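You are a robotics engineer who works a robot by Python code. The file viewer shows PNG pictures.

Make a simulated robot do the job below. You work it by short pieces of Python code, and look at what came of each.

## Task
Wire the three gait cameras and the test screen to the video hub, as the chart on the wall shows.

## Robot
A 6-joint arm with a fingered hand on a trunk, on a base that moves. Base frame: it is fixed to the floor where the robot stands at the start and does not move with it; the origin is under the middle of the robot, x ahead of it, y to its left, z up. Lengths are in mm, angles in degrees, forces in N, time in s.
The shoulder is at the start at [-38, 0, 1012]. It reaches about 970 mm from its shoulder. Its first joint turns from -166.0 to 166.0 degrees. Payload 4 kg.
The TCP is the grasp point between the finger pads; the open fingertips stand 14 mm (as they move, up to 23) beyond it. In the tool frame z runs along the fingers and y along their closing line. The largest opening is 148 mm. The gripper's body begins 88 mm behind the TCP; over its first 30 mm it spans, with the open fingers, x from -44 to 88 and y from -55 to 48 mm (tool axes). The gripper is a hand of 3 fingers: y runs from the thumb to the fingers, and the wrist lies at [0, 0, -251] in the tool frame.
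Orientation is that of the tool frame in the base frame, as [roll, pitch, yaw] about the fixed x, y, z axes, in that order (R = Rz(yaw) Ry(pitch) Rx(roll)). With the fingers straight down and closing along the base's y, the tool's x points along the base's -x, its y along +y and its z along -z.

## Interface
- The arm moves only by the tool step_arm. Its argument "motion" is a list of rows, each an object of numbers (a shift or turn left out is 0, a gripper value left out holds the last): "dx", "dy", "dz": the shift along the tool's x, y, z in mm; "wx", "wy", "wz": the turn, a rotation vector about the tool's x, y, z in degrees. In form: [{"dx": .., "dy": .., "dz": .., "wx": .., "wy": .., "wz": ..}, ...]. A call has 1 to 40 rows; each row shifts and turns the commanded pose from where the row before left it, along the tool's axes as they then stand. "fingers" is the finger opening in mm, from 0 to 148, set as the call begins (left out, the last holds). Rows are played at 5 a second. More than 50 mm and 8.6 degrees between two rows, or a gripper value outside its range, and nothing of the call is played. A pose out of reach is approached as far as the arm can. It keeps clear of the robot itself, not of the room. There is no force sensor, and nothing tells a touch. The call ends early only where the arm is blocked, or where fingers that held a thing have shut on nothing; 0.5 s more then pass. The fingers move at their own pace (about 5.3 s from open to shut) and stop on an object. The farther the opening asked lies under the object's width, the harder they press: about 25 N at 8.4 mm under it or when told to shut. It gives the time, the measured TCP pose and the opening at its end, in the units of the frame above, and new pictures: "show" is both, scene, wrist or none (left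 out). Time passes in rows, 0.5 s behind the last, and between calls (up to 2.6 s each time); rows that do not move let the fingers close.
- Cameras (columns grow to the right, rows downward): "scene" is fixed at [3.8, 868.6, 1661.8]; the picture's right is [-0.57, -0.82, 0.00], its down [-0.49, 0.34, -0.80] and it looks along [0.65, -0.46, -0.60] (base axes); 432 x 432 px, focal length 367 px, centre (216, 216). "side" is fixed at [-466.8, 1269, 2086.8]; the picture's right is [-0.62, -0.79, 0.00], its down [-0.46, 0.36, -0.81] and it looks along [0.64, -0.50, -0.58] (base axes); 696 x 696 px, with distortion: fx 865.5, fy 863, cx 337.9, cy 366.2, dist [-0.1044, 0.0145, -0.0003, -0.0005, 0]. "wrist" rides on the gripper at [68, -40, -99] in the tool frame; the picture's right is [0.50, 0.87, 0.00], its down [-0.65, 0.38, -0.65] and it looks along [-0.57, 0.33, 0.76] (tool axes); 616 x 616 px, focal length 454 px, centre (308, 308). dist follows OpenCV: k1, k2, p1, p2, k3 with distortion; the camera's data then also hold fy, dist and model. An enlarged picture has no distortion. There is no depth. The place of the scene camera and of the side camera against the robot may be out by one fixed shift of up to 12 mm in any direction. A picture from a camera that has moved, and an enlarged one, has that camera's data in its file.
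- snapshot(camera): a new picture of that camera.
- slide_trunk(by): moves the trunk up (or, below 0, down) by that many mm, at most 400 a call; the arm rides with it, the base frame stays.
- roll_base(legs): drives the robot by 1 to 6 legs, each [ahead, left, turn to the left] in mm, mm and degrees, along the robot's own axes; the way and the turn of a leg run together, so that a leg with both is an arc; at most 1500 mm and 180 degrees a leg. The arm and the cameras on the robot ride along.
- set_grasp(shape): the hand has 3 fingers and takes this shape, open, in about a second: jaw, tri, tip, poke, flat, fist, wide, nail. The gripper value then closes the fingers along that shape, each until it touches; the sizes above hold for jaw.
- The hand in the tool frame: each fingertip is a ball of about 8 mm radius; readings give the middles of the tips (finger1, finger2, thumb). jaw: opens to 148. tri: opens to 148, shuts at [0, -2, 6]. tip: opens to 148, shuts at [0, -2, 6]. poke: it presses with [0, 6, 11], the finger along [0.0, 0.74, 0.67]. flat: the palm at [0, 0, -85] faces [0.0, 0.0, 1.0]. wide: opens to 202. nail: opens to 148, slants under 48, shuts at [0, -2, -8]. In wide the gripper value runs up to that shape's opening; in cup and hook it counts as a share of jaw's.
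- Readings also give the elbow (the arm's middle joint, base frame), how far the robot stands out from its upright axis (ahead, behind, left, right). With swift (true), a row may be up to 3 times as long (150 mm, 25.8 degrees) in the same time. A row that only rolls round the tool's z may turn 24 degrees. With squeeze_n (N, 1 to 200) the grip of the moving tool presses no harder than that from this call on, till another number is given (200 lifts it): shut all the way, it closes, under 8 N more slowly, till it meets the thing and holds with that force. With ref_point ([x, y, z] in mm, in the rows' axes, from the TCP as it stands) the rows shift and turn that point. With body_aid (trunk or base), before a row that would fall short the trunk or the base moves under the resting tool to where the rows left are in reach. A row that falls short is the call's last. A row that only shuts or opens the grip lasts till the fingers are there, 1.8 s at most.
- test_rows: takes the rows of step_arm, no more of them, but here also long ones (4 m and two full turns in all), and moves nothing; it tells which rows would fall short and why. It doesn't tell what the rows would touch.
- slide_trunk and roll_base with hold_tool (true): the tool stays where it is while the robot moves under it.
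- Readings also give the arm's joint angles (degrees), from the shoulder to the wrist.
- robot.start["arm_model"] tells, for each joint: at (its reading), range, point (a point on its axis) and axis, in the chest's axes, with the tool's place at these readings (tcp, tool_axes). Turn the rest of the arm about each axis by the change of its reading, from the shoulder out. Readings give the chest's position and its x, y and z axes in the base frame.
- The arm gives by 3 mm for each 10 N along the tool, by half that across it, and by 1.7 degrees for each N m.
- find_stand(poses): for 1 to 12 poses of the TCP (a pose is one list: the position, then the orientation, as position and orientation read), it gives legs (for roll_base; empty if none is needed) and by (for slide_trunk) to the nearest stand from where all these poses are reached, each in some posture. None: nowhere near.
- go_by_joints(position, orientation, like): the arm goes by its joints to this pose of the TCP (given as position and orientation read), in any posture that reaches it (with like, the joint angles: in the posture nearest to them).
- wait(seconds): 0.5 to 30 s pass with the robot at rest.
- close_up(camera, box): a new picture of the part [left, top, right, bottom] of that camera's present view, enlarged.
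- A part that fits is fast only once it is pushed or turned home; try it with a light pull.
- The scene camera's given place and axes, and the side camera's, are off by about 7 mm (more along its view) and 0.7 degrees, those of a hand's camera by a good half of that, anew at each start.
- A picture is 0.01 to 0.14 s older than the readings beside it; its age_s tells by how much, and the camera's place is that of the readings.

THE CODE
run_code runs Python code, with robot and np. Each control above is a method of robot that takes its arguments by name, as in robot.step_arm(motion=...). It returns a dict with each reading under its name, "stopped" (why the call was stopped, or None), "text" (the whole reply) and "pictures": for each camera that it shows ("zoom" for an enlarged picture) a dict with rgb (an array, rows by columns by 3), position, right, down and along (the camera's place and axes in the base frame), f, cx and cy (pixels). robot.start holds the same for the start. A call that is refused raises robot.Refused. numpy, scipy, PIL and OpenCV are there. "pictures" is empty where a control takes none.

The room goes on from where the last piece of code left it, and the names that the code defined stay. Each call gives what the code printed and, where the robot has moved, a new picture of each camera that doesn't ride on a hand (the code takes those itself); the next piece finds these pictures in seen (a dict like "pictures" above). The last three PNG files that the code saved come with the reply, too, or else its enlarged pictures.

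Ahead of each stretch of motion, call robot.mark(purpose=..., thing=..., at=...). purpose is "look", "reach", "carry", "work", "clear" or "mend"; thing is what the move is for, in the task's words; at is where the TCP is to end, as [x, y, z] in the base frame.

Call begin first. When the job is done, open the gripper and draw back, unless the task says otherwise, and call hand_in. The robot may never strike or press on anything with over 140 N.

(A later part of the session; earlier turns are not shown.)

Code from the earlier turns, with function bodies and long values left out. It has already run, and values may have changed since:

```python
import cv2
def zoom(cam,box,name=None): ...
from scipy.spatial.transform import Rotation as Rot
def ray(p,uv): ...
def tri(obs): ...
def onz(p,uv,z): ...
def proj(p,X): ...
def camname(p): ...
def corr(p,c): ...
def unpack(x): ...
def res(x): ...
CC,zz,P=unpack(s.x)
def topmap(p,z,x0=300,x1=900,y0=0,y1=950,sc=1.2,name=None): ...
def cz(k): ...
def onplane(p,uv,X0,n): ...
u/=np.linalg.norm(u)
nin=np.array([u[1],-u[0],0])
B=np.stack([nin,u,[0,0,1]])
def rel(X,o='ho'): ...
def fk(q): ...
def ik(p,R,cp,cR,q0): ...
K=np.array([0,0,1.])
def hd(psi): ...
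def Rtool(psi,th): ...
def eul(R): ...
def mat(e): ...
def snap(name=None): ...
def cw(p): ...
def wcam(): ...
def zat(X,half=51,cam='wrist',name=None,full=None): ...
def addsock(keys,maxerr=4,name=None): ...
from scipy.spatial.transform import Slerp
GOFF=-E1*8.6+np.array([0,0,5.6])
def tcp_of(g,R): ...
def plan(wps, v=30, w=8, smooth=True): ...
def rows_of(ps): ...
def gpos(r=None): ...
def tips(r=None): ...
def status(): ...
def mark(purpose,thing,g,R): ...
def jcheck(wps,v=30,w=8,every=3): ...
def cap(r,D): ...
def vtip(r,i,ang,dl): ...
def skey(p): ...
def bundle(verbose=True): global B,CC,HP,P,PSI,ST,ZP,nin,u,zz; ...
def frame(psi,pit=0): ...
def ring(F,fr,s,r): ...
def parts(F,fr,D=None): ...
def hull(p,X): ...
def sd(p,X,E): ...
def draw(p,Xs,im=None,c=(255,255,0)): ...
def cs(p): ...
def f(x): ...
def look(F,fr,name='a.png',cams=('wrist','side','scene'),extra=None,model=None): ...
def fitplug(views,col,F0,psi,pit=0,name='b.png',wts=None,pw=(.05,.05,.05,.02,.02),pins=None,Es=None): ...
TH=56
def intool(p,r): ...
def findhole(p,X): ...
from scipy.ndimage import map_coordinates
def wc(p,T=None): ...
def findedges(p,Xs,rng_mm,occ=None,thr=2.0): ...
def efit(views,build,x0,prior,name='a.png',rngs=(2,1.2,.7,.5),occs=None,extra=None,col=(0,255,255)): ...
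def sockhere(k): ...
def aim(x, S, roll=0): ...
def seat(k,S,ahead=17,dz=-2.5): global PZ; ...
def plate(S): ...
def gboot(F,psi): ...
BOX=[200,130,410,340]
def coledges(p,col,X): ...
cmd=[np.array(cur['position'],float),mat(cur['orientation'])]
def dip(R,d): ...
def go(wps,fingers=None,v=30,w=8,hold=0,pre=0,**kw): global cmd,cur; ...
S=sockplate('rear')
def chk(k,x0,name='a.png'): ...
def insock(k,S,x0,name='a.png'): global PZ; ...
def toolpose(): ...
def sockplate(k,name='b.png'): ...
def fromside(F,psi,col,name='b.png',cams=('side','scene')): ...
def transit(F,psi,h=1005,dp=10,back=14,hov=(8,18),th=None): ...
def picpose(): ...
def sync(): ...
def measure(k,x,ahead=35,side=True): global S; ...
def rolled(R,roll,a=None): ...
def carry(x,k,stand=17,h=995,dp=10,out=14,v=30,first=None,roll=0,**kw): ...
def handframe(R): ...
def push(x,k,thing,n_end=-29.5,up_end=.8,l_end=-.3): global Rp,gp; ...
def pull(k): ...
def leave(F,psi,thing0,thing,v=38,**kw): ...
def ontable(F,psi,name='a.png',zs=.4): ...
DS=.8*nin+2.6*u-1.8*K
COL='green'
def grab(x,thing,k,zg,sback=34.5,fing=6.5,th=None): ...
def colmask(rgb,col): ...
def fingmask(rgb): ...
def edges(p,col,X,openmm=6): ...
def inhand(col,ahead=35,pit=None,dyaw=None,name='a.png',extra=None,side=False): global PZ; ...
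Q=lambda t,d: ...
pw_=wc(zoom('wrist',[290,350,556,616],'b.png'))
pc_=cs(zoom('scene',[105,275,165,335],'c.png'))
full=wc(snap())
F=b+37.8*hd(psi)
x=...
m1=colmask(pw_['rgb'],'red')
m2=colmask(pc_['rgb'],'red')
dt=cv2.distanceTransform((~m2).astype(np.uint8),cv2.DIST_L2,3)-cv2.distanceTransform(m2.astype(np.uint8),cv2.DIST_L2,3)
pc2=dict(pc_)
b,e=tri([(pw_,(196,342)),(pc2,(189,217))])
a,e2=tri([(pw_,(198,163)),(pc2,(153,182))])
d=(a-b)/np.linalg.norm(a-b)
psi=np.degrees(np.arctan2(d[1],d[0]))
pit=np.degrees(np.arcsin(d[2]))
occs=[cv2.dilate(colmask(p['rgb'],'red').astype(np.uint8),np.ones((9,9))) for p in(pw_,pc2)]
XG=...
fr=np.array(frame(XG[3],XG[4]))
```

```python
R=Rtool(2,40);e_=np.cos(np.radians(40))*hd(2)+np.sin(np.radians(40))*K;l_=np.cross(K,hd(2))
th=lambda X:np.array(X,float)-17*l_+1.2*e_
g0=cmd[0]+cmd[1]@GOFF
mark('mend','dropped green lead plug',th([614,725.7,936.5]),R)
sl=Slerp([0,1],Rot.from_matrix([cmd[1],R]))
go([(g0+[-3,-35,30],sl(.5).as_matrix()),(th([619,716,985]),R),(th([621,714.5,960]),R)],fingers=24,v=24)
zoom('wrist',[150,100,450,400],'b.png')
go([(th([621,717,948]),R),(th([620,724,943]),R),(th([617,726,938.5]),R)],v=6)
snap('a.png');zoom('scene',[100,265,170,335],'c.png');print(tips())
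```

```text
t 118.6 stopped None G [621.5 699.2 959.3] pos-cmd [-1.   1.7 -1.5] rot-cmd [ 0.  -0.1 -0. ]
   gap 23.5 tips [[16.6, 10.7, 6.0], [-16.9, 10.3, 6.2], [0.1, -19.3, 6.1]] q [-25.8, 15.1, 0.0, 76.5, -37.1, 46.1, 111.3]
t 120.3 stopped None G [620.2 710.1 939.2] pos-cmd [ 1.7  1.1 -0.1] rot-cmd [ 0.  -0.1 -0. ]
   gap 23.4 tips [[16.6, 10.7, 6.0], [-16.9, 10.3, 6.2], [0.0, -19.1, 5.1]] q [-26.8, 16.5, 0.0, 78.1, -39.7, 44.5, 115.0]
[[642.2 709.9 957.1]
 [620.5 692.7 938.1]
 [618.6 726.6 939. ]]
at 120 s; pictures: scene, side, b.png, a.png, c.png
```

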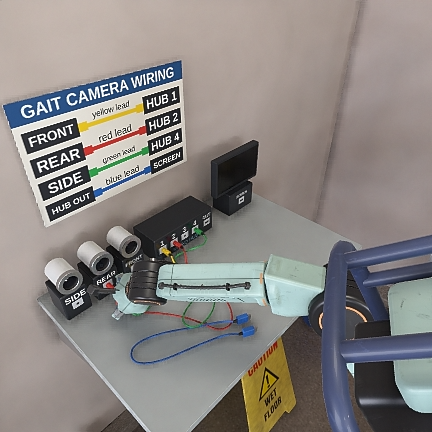

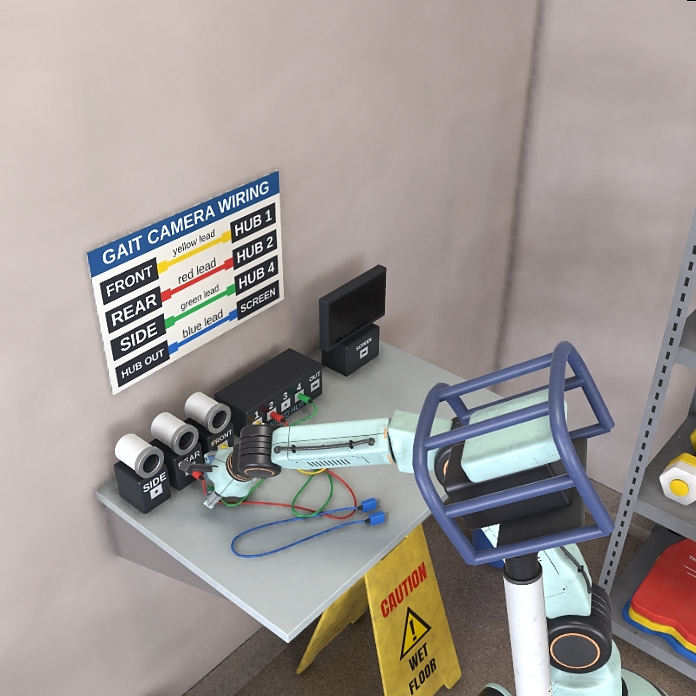

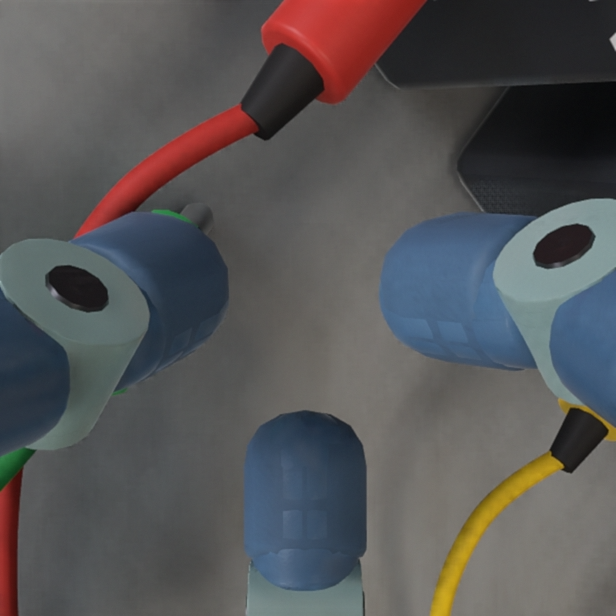

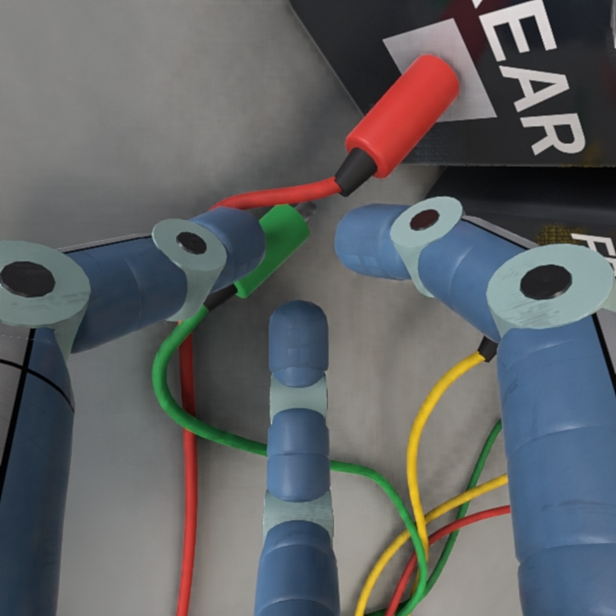

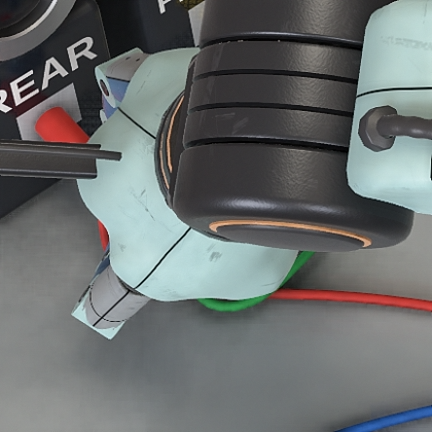

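```python
p=wc(zoom('wrist',[160,160,360,360],'b.png'));full=wc(snap())
a=onz(full,(290,222),928.8);b=onz(full,(208,304),930);psi=np.degrees(np.arctan2(*(a-b)[1::-1]));print(a,b,psi,np.linalg.norm(a-b))
occ=fingmask(p['rgb'])|cv2.dilate(colmask(p['rgb'],'red').astype(np.uint8),np.ones((5,5)))
XG=efit([p],lambda x:parts(x[:3],frame(x[3],x[4])),np.r_[a,psi,-2],lambda x:[(x[2]-928.8)/.7],name='a.png',rngs=(3,2,1.2,.8,.5),occs=[occ])
for uv in [(335,187),(300,193),(250,200),(220,205),(186,325),(189,420),(185,600)]:print(uv,[onz(full,uv,z) for z in(925,940,955)])
```

```text
[639.3 715.6 928.8] [604.  714.8 930. ] 1.3033175614975636 35.3889254152252
fit [640.8 714.8 928.2  -2.1  -4.3] sd [0.2 0.2 0.4 0.8 1.5] n [[99, 26, 30]] cost 7.3
(335, 187) [array([661.1, 712. , 925. ]), array([652.4, 719.5, 940. ]), array([643.6, 726.9, 955. ])]
(300, 193) [array([649.1, 718.8, 925. ]), array([641.7, 725.4, 940. ]), array([634.4, 732. , 955. ])]
(250, 200) [array([633.9, 727.8, 925. ]), array([628.4, 733.3, 940. ]), array([623. , 738.8, 955. ])]
(220, 205) [array([625.5, 732.5, 925. ]), array([621.1, 737.4, 940. ]), array([616.6, 742.3, 955. ])]
(186, 325) [array([595.8, 712.2, 925. ]), array([594.9, 719.6, 940. ]), array([594.1, 727.1, 955. ])]
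(189, 420) [array([576.5, 687.7, 925. ]), array([578.1, 698.1, 940. ]), array([579.6, 708.5, 955. ])]
(185, 600) [array([530.7, 634.9, 925. ]), array([537.8, 651.7, 940. ]), array([544.9, 668.5, 955. ])]
at 120 s; pictures: b.png, a.png
```

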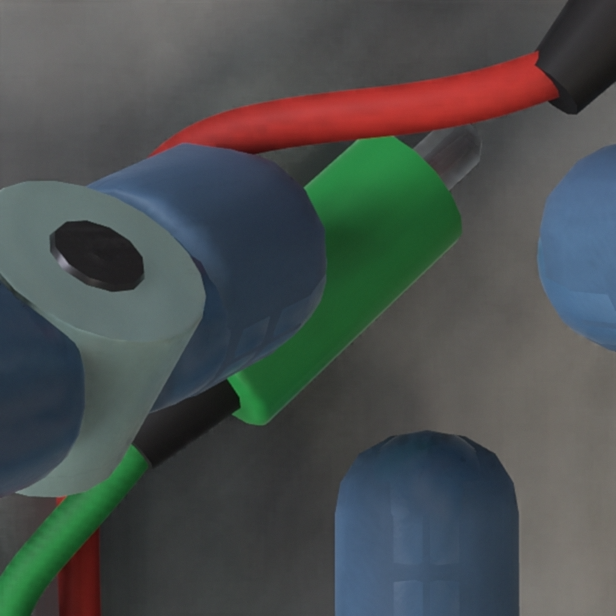

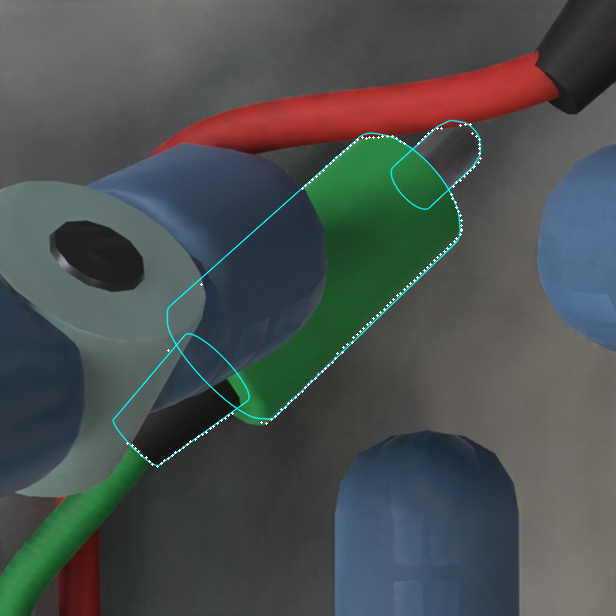

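```python
F=XG[:3];psi=XG[3];R2=Rtool(psi,52);g=F-21*hd(psi);g[2]=929.3
go([(g+[1,1.5,8],Rtool(0,45)),(g+[0,.5,0],R2)],v=4,w=5,hold=1);print(tips())
p=wc(zoom('wrist',[160,160,360,360]));snap('b.png')
occ=fingmask(p['rgb'])|cv2.dilate(colmask(p['rgb'],'red').astype(np.uint8),np.ones((5,5)))
XG=efit([p],lambda x:parts(x[:3],frame(x[3],x[4])),XG,lambda x:[(x[2]-928.8)/.7],name='a.png',rngs=(4,3,2,1.2,.8,.5),occs=[occ])
zoom('side',[170,440,250,520],'c.png');
```

```text
t 122.1 stopped None G [620.6 716.1 931. ] pos-cmd [ 0.7 -0.1  1.7] rot-cmd [ 0.4 -0.2 -0.1]
   gap 22.8 tips [[16.6, 10.7, 6.0], [-16.9, 10.3, 6.2], [-0.4, -18.7, 5.9]] q [-30.7, 15.9, 0.0, 87.6, -68.3, 40.8, 146.3]
[[638.2 714.3 953.1]
 [619.8 698.8 929.8]
 [620.7 732.1 930. ]]
fit [639.6 714.6 927.8   0.1  -3.1] sd [0.3 0.2 0.3 0.7 1.1] n [[132, 27, 45]] cost 9.0
at 122 s; pictures: scene, side, b.png, a.png, c.png
```

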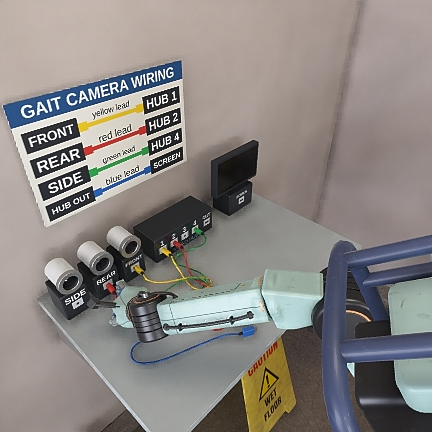

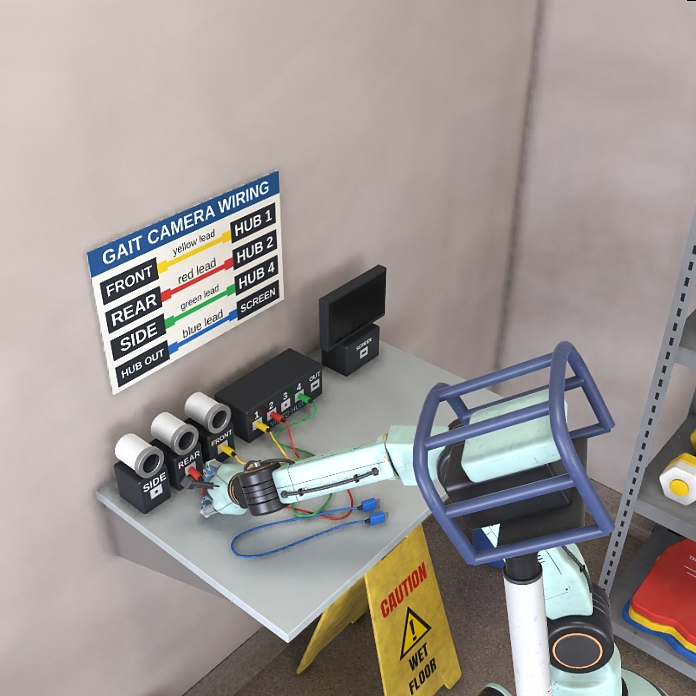

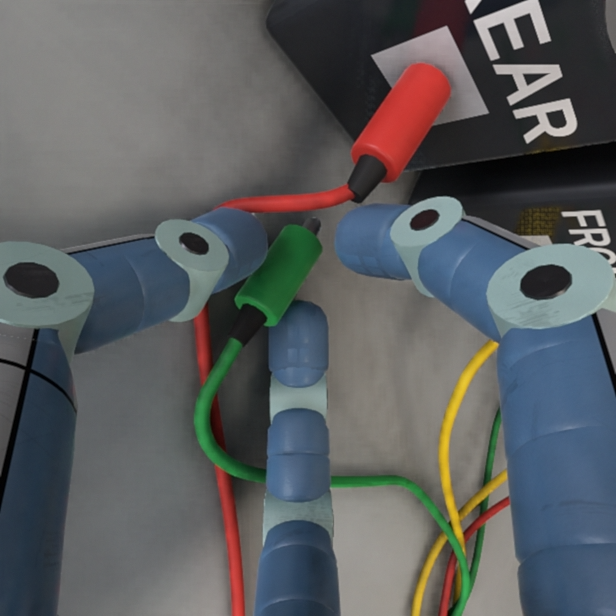

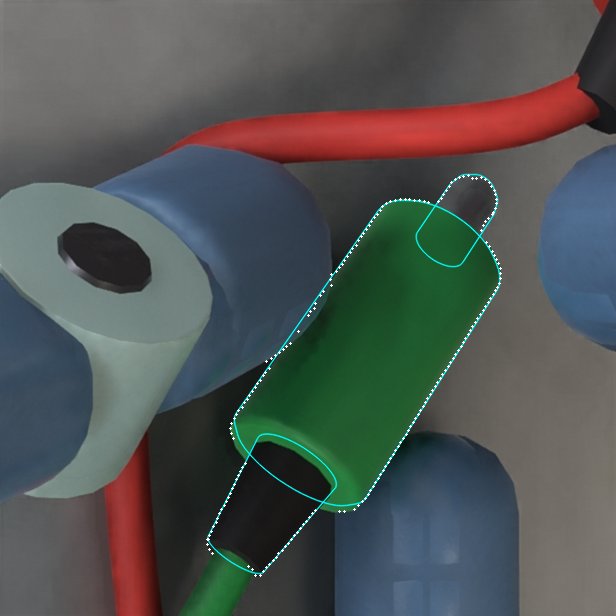

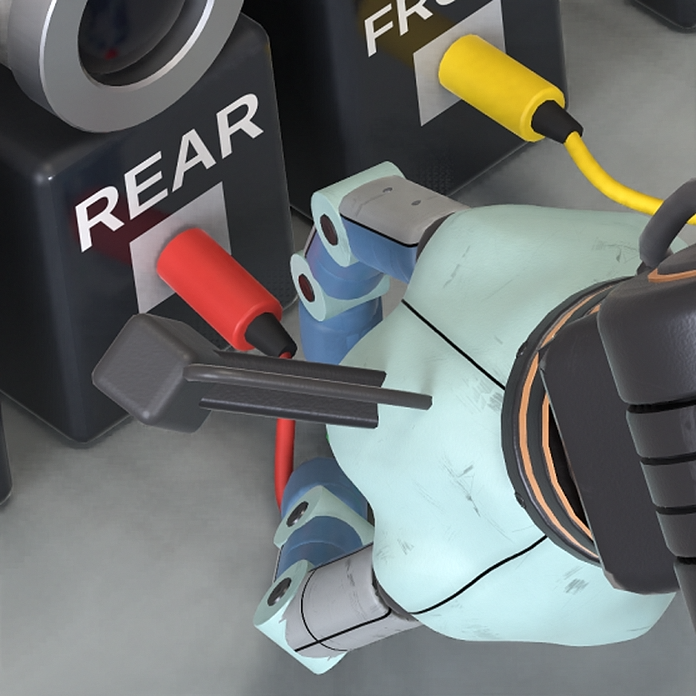

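```python
F=XG[:3];psi=0;R=Rtool(psi,55);g=F-21*hd(psi);g[2]=927.5
go([(g,R)],fingers=10,hold=4,squeeze_n=6);print(tips())
mark('carry','second green lead plug to SIDE',P['side']-37*nin,Rtool(PSI,TH))
go([(g+[-8,-3,10],R),(g+[-18,-3,22],R)],v=9)
BOXB=[190,160,400,370];BOX0=BOX;BOX=BOXB
x=inhand(COL,20);snap('b.png');
```

```text
t 123.2 stopped None G [618.5 715.7 928.6] pos-cmd [-0.2  1.1  1.1] rot-cmd [ 0.2 -0.1 -0.2]
   gap 12.8 tips [[5.1, 3.1, 2.1], [-11.7, 10.0, 5.0], [0.1, -11.9, 5.3]] q [-30.7, 14.9, 0.0, 91.5, -75.9, 38.4, 152.5]
[[623.9 715.5 942.6]
 [619.9 701.2 931.8]
 [619.8 726.1 931.1]]
t 124.7 stopped None G [600.5 712.2 947.9] pos-cmd [-0.1  0.6 -1.6] rot-cmd [-0.2  0.1 -0.2]
   gap 12.7 tips [[5.1, 3.1, 2.1], [-11.7, 10.0, 5.0], [-0.8, -12.7, 4.2]] q [-32.1, 11.5, 0.0, 93.4, -74.1, 40.2, 150.5]
fit [620.7 712.7 949.5   5.8  -2.6] sd [0.3 0.2 0.4 0.6 0.7] n [[52, 25, 43]] cost 4.4
F ahead 19.6, axis at pinch l -0.1 up -1.2, in hand yaw 5.9 pitch -1.5
at 125 s; pictures: scene, side, a.png, b.png
```

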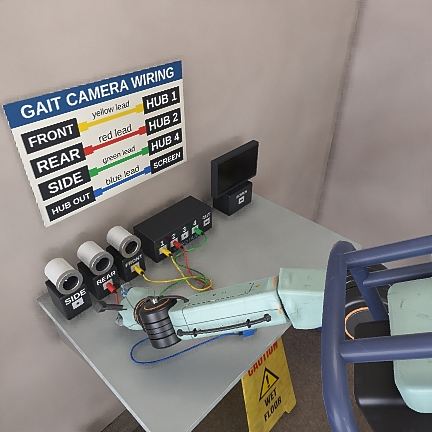

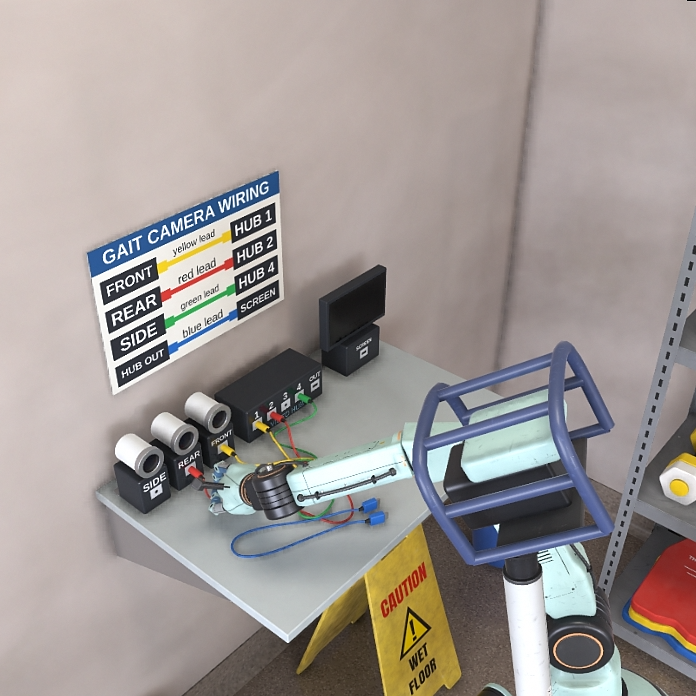

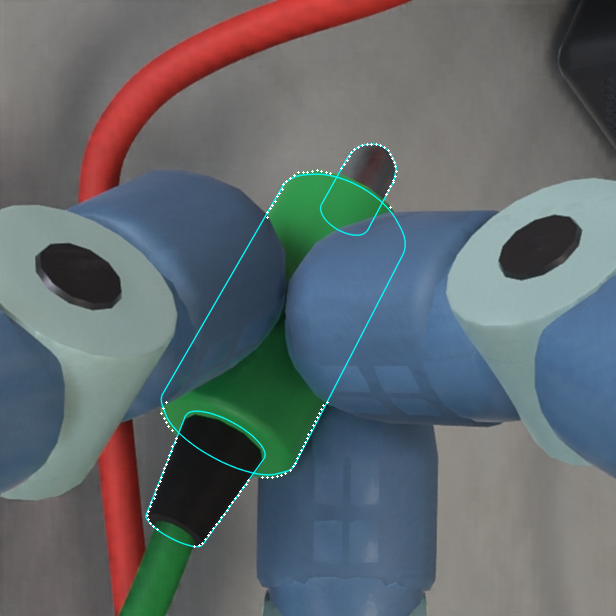

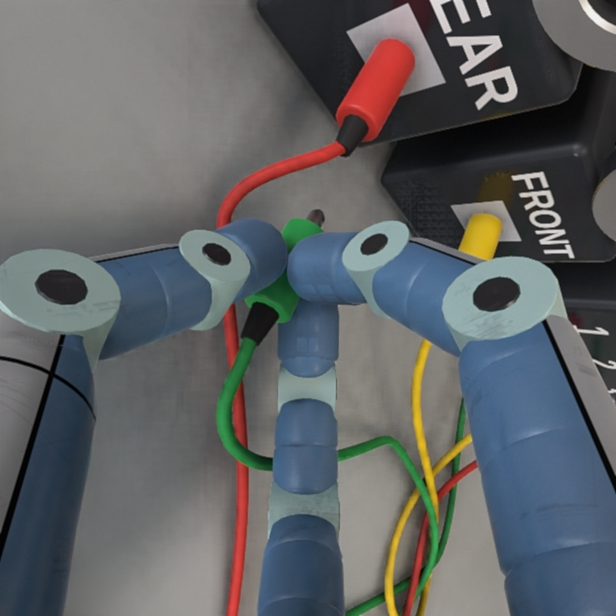

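```python
gh,Rh=aim(x,P['side']+[.2,3.3,-1],0);g1=gh-16*nin;g0=cmd[0]+cmd[1]@GOFF
go([(g0+[-8,3,17],cmd[1]),([593,760,967],Rh),(g1-14*nin+18*u+[0,0,2],Rh),(g1-5*nin+3*u,Rh),(g1,Rh)],v=16,hold=1)
x=measure('side',x,ahead=20);snap('b.png');
```

```text
t 127.2 stopped None G [628.8 809.4 961.1] pos-cmd [ 1.  -0.   0.7] rot-cmd [ 0.2 -0.1 -0. ]
   gap 12.7 tips [[5.1, 3.1, 2.1], [-11.7, 10.0, 5.0], [-0.8, -12.7, 4.2]] q [-36.6, 22.3, 0.0, 76.3, -71.2, 41.2, 143.4]
fit [-1.8  2.1] sd [0.  0.1] n [[149]] cost 5.7
side plate - model (n,l,z) [ 0.2  2.2 -1.6]
fit [648.  812.3 962.3  11.6   0.2] sd [0.3 0.2 0.4 0.6 0.8] n [[49, 25, 43]] cost 4.1
F ahead 19.6, axis at pinch l -0.1 up -1.2, in hand yaw 6.3 pitch -1.4
tip - socket [-5.7  0.9  1.6] yaw err 0.5
at 127 s; pictures: scene, side, a.png, c.png, b.png
```

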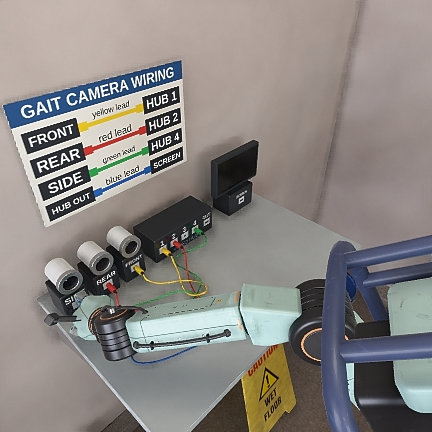

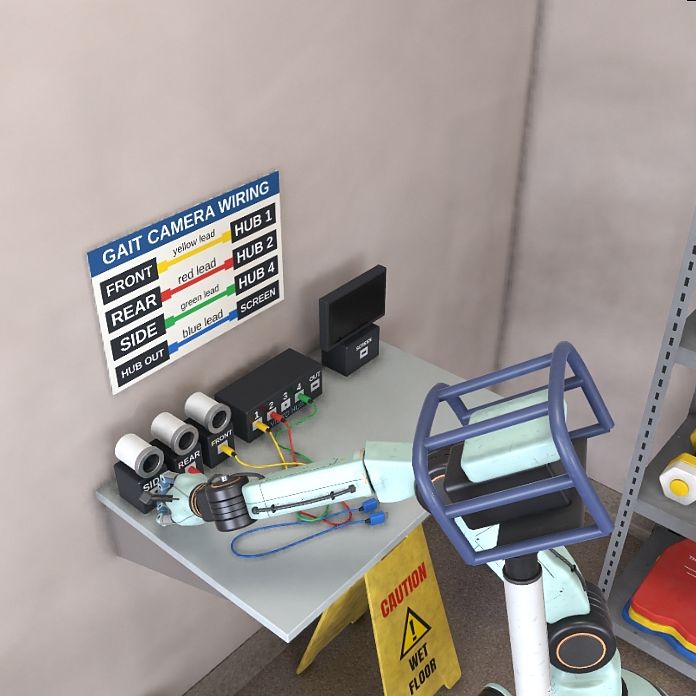

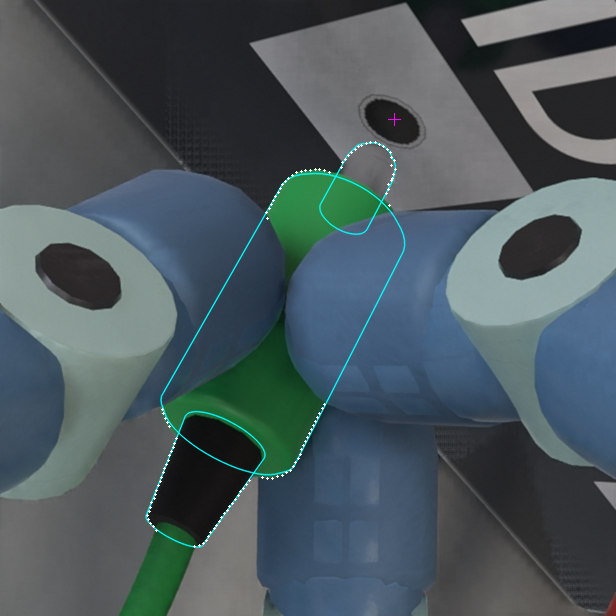

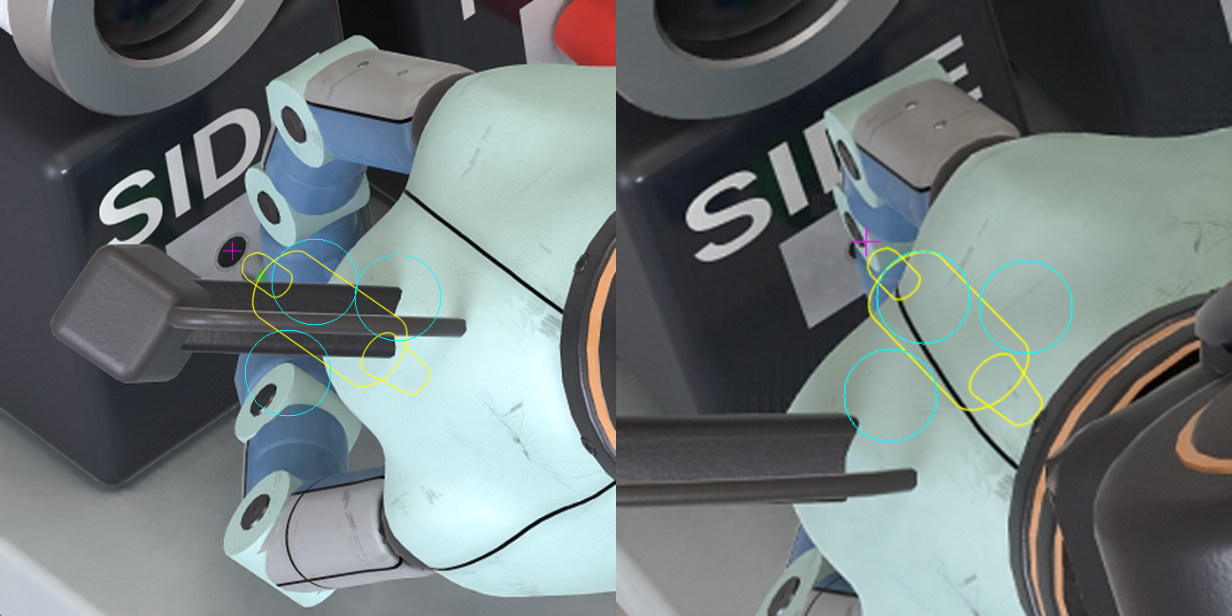

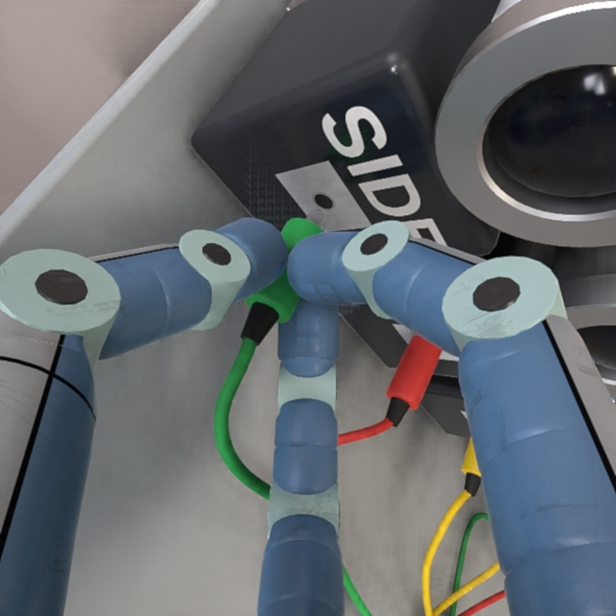

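```python
gh,Rh=aim(x,S)
mark('work','second green lead plug into SIDE',gh+3*nin,Rh)
go([(gh-11.5*nin,Rh),(gh-4*nin,Rh),(gh+3*nin+.7*K,Rh)],v=3.5)
chk('side',[3,0,0]);
```

```text
t 129.1 stopped None G [644.1 813.1 961. ] pos-cmd [-1.5  0.9  1.3] rot-cmd [-0.3  0.  -0.1]
   gap 11.5 tips [[5.1, 3.1, 2.1], [-9.7, 9.7, 5.5], [0.7, -12.7, 4.8]] q [-35.8, 24.8, 0.0, 71.7, -68.3, 41.9, 139.5]
fit [-3.3  1.3] sd [0.1 0.1] n [[73]] cost 1.4
side plate - model (n,l,z) [ 1.8  2.9 -1. ]
fit [ 5.4  1.9  6.3  0.2 -0.3] sd [0.2 1.3 1.9 0.3 0.3] n [[55, 0, 49]] cost 4.2
OUT by 5.4 yaw 1.9 pitch 6.3 give [-1.3  1.2  1.3] tips [[-15.4, 1.0, 13.8], [-19.1, -11.8, 4.0], [-18.1, 12.9, 2.5]]
at 129 s; pictures: scene, side, a.png
```

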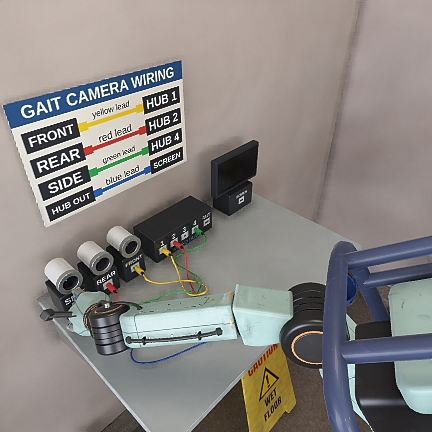

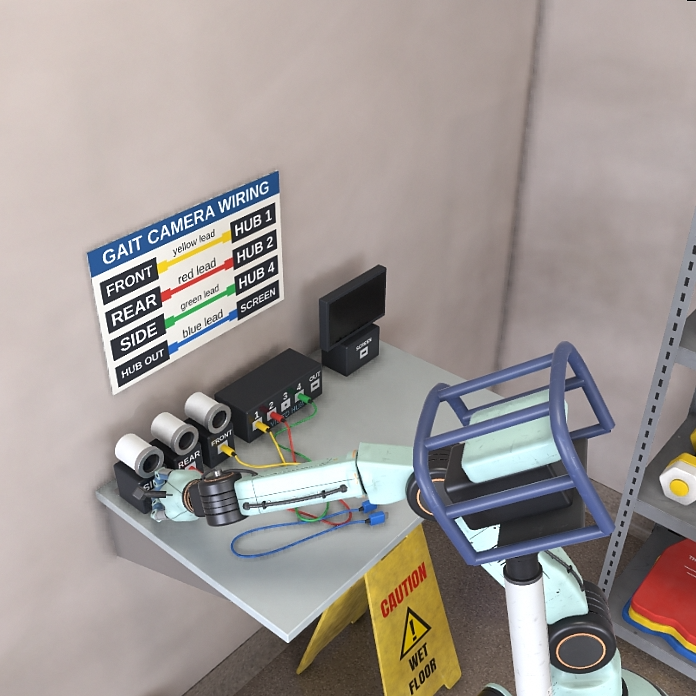

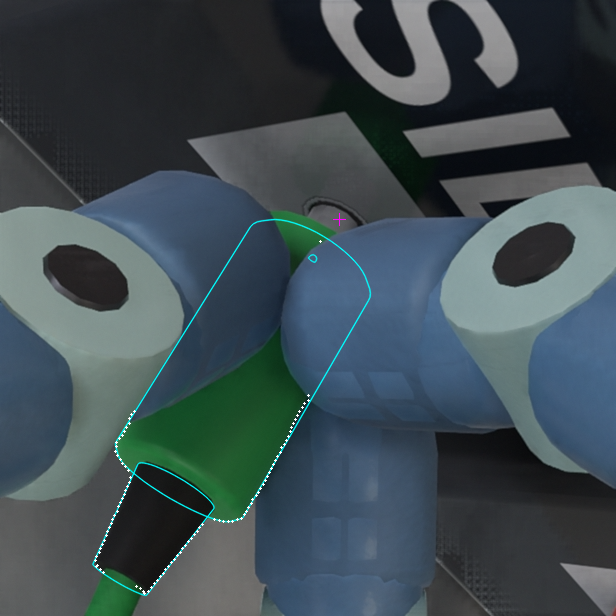

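```python
Rp=Rtool(PSI-1,59);S=P['side']+B.T@np.array([.8,2.6,-1.3])
go([(S-43*nin-7*K,Rp)],fingers=23,pre=2,v=9)
BOX=BOX0;xs=chk('side',[4.5,0,8])
```

```text
t 131.3 stopped None G [624.  806.8 953.1] pos-cmd [ 2.8  0.2 -0.9] rot-cmd [ 0.2 -0.1 -0.2]
   gap 24.7 tips [[17.1, 9.6, 5.9], [-17.2, 9.5, 4.4], [0.4, -19.8, 6.2]] q [-35.5, 19.7, 0.0, 82.6, -77.4, 35.3, 147.4]
fit [-3.1  1.4] sd [0.  0.1] n [[108]] cost 2.3
side plate - model (n,l,z) [ 1.   3.1 -1.2]
fit [ 4.3  1.9  6.9  0.3 -0. ] sd [0.4 0.9 1.2 0.2 0.3] n [[125, 0, 41]] cost 4.6
OUT by 4.3 yaw 1.9 pitch 6.9 give [ 2.7 -0.3 -0.9] tips [[-25.7, -0.9, 16.0], [-42.7, -17.5, -8.8], [-40.1, 16.6, -9.1]]
at 131 s; pictures: scene, side, a.png
```

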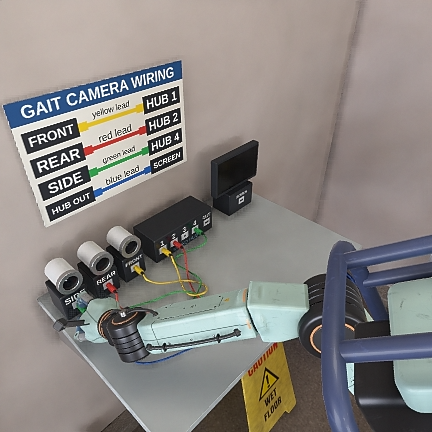

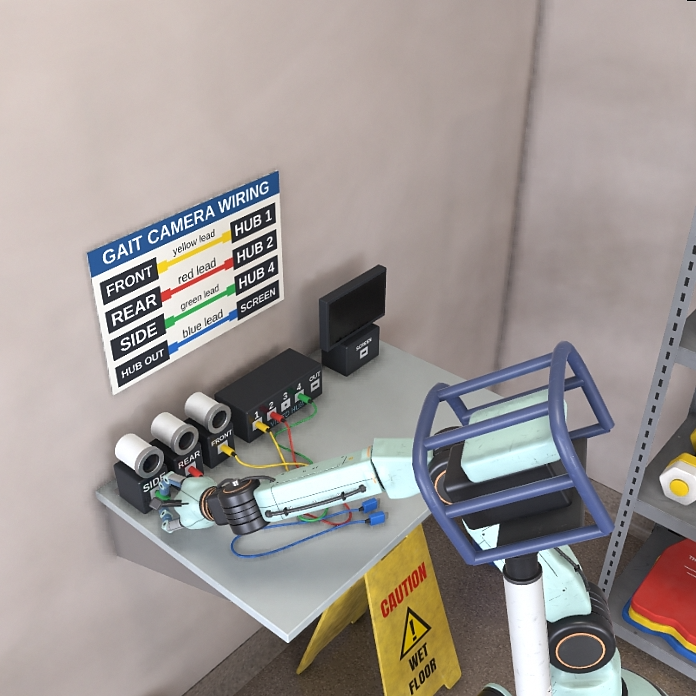

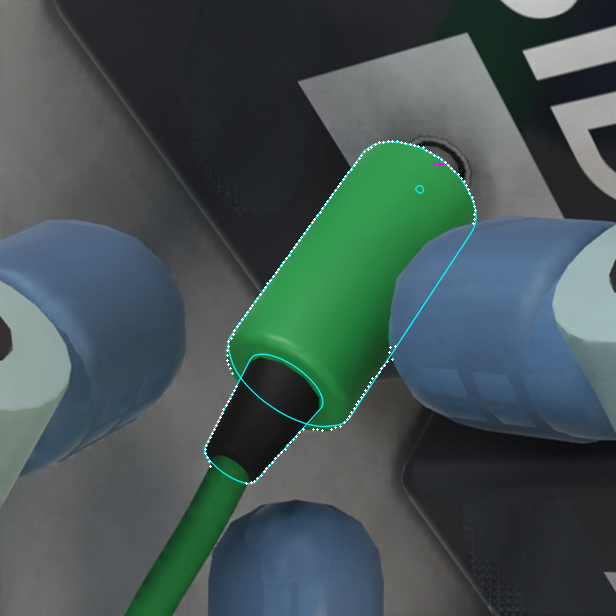

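```python
go([(S-41.5*nin-7.5*K-.5*u,Rp)],fingers=6,hold=3,squeeze_n=5)
gp=S-29.5*nin+1.0*K-.3*u
go([(S-39*nin-1*K-.3*u,Rp),(gp,Rp)],v=3,hold=1)
xs=chk('side',[1,0,0]);look(P['side'],frame(PSI),name='c.png',cams=('side','scene'));
```

```text
t 132.6 stopped None G [624.1 807.6 954.6] pos-cmd [1.3 1.2 1.1] rot-cmd [ 0.2 -0.1 -0.3]
   gap 8.3 tips [[8.9, 5.7, 6.1], [-10.4, 6.0, 5.8], [-0.4, -10.5, 5.1]] q [-35.4, 19.8, 0.0, 82.4, -77.2, 35.3, 147.2]
t 134.2 stopped None G [628.2 808.6 961.8] pos-cmd [-6.2 -0.3 -0.2] rot-cmd [ 0.3  0.2 -0.1]
   gap 8.2 tips [[4.9, 3.1, 3.7], [-10.9, 4.3, 5.7], [-0.4, -10.5, 5.1]] q [-35.1, 20.4, 0.0, 79.7, -73.7, 35.5, 143.0]
fit [-2.4  2.1] sd [0.  0.1] n [[111]] cost 1.2
side plate - model (n,l,z) [ 0.3  2.8 -1.7]
fit [ 2.2  0.2 -1.2 -0.1 -0.1] sd [0.5 1.2 1.6 0.2 0.3] n [[70, 0, 19]] cost 2.5
OUT by 2.2 yaw 0.2 pitch -1.2 give [-6.2  0.9 -0.2] tips [[-29.4, 0.1, 14.5], [-34.7, -8.7, 2.2], [-34.0, 9.4, 4.1]]
at 134 s; pictures: scene, side, a.png, c.png
```

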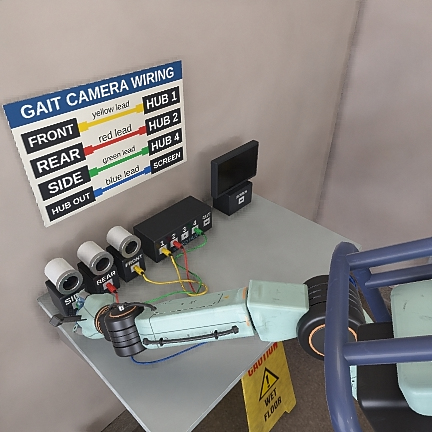

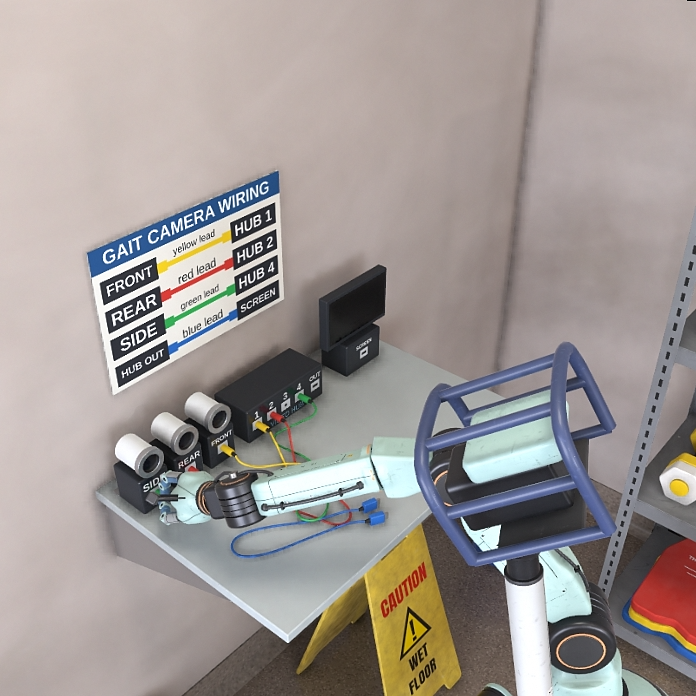

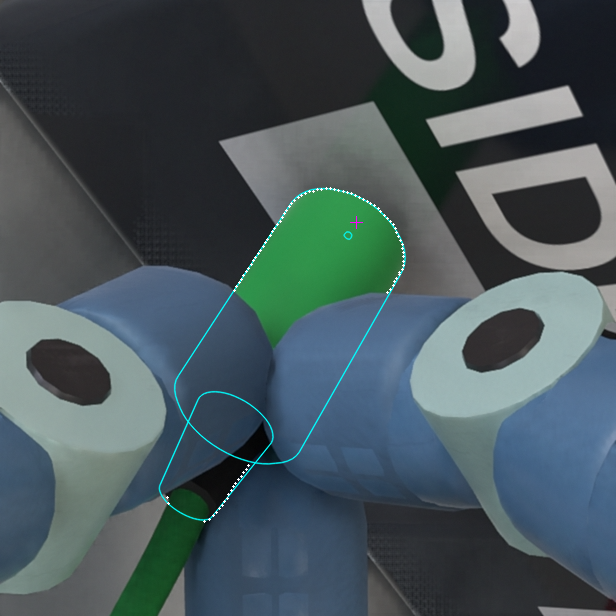

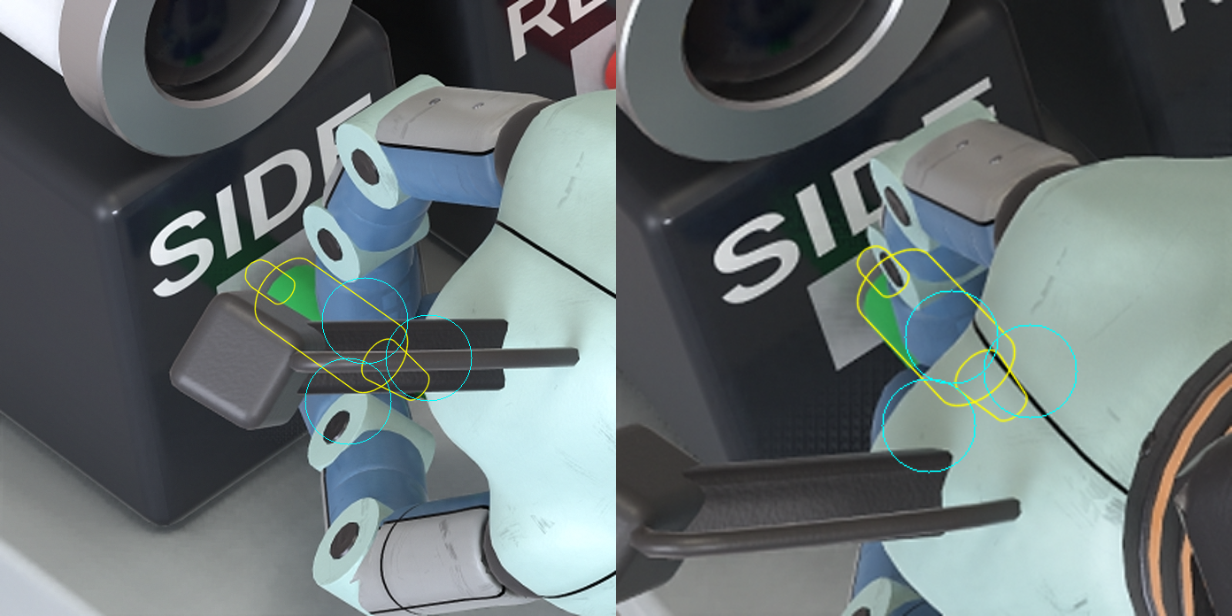

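```python
gp=gp+3.5*nin-.5*u
go([(gp,Rp)],v=2,hold=1)
xs=chk('side',[1,0,0]);look(P['side'],frame(PSI),name='c.png',cams=('side','scene'));
```

```text
t 134.9 stopped None G [630.5 808.2 964.7] pos-cmd [-7.5 -0.9  2.7] rot-cmd [ 0.1  0.2 -0.1]
   gap 8.2 tips [[4.9, 3.1, 3.7], [-10.9, 4.3, 5.7], [-0.4, -10.5, 5.1]] q [-35.0, 20.6, 0.0, 79.2, -73.1, 35.4, 142.1]
fit [-2.2  0.2] sd [0.1 0.1] n [[109]] cost 1.8
side plate - model (n,l,z) [ 1.2  1.8 -0.1]
fit [ 0.7 -0.  -2.4 -0.1 -0. ] sd [0.5 1.  1.3 0.2 0.3] n [[73, 0, 18]] cost 1.9
OUT by 0.7 yaw -0.0 pitch -2.4 give [-7.5  0.6  2.7] tips [[-28.1, 0.2, 15.8], [-33.4, -8.6, 3.6], [-32.7, 9.4, 5.4]]
at 135 s; pictures: scene, side, a.png, c.png
```

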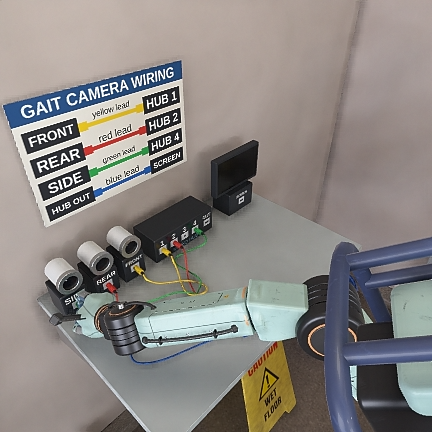

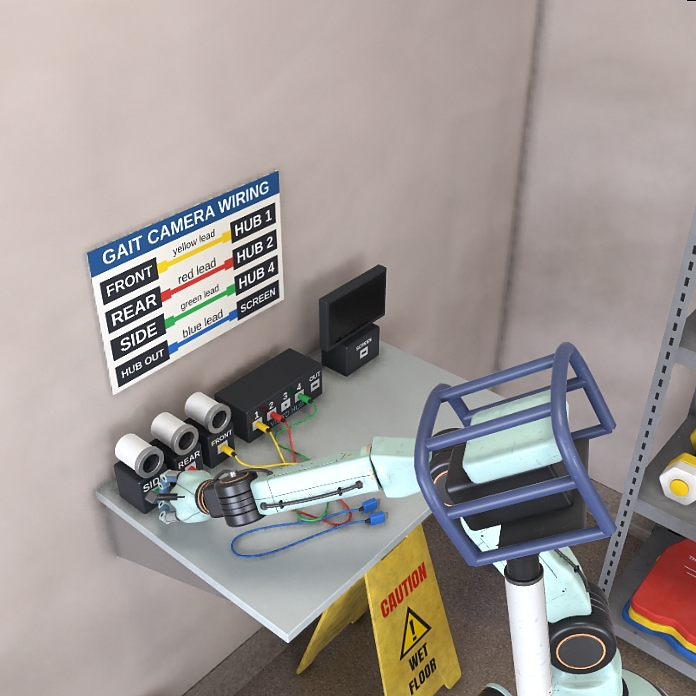

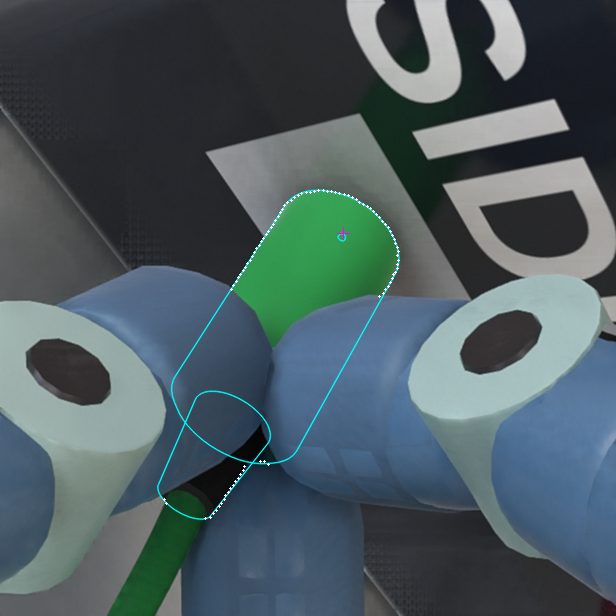

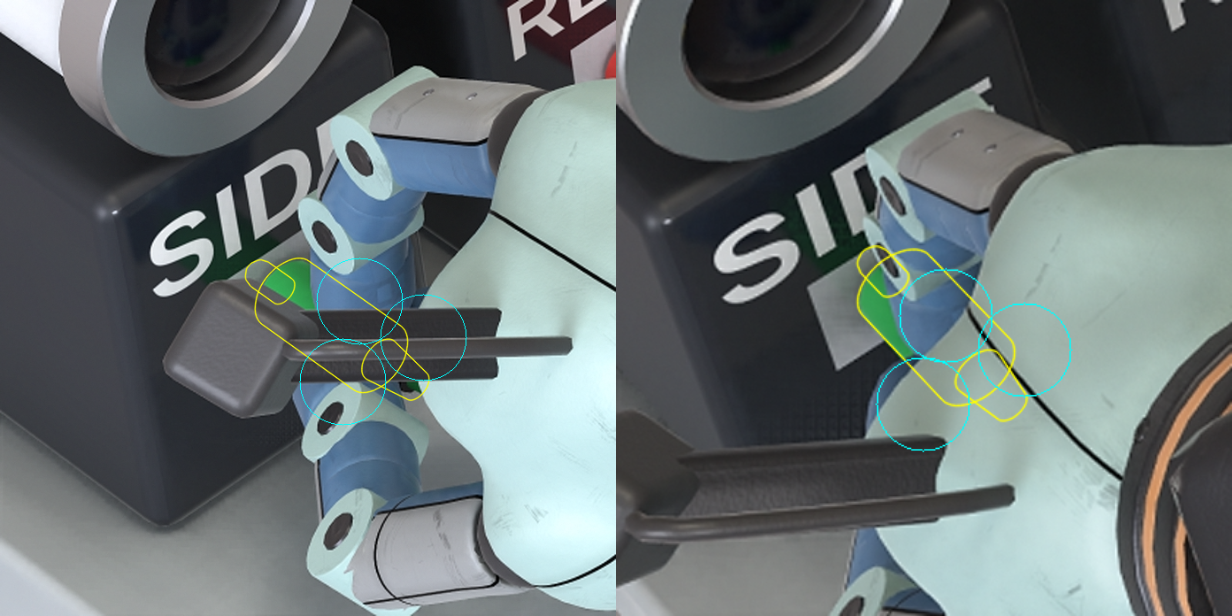

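```python
gp=gp+2*nin-1.6*K
go([(gp,Rp)],v=3,hold=1)
xs=chk('side',[.5,0,0]);
```

```text
t 135.4 stopped None G [632.3 809.8 962.8] pos-cmd [-7.6  0.4  2.4] rot-cmd [-0.3  0.4 -0.1]
   gap 8.3 tips [[4.9, 3.1, 3.7], [-10.9, 4.3, 5.7], [-0.4, -10.5, 5.1]] q [-34.9, 20.9, 0.0, 78.8, -73.0, 35.3, 141.9]
fit [-3.2  1.1] sd [0.1 0.1] n [[107]] cost 2.0
side plate - model (n,l,z) [ 1.4  3.  -0.8]
fit [-0.8 -0.1 -0.9 -0.1 -0.1] sd [0.4 1.  1.4 0.2 0.3] n [[72, 0, 19]] cost 2.0
OUT by -0.8 yaw -0.1 pitch -0.9 give [-7.4  1.9  2.4] tips [[-26.2, 0.4, 14.6], [-31.5, -8.5, 2.4], [-30.8, 9.5, 4.1]]
at 135 s; pictures: scene, side, a.png
```

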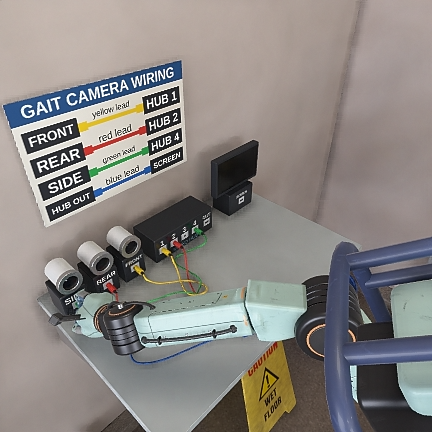

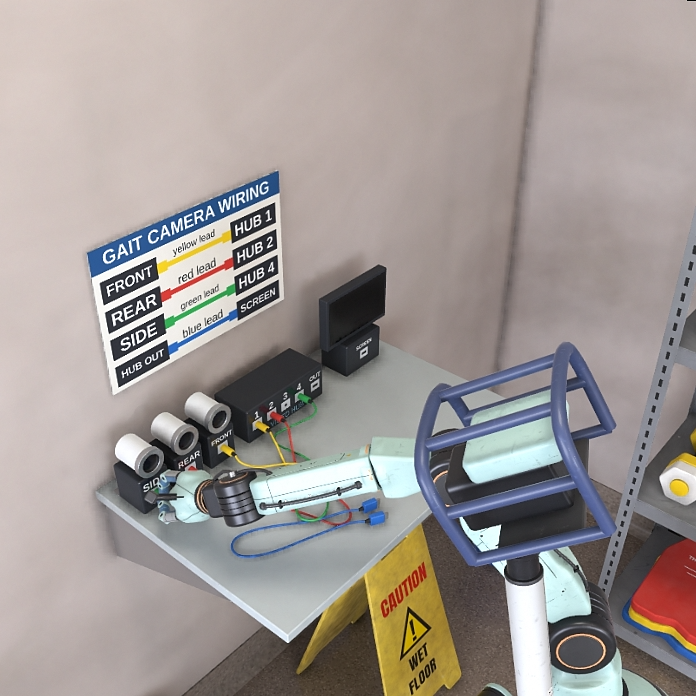

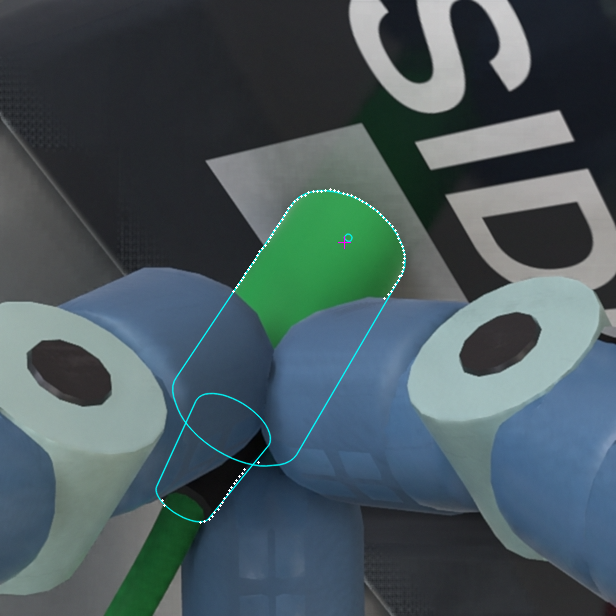

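```python
gp=S-30.5*nin+.7*K-.3*u
pull('side')
zoom('side',[325,475,405,555],'a.png');zoom('side',[210,400,410,600],'b.png');
```

```text
t 137.0 stopped None G [628.4 806.9 960.9] pos-cmd [ 2.2 -0.4 -0.1] rot-cmd [-0.  -0.2 -0.2]
   gap 7.2 tips [[4.9, 3.1, 3.7], [-9.2, 6.6, 5.0], [0.5, -9.8, 5.3]] q [-35.3, 19.9, 0.0, 81.0, -75.5, 35.5, 144.7]
fit [-2.7  1.2] sd [0. 0.] n [[133]] cost 2.9
side plate - model (n,l,z) [ 0.9  2.7 -1. ]
fit [-0.1  1.  -0.4 -0.  -0.2] sd [0.6 2.3 3.7 0.2 0.3] n [[89, 0, 2]] cost 1.8
OUT by -0.1 yaw 1.0 pitch -0.4 give [ 2.1 -0.8 -0.1] tips [[-30.3, -1.5, 12.9], [-34.7, -11.5, 3.3], [-34.0, 7.6, 3.3]]
at 137 s; pictures: scene, side, c.png, a.png, b.png
```

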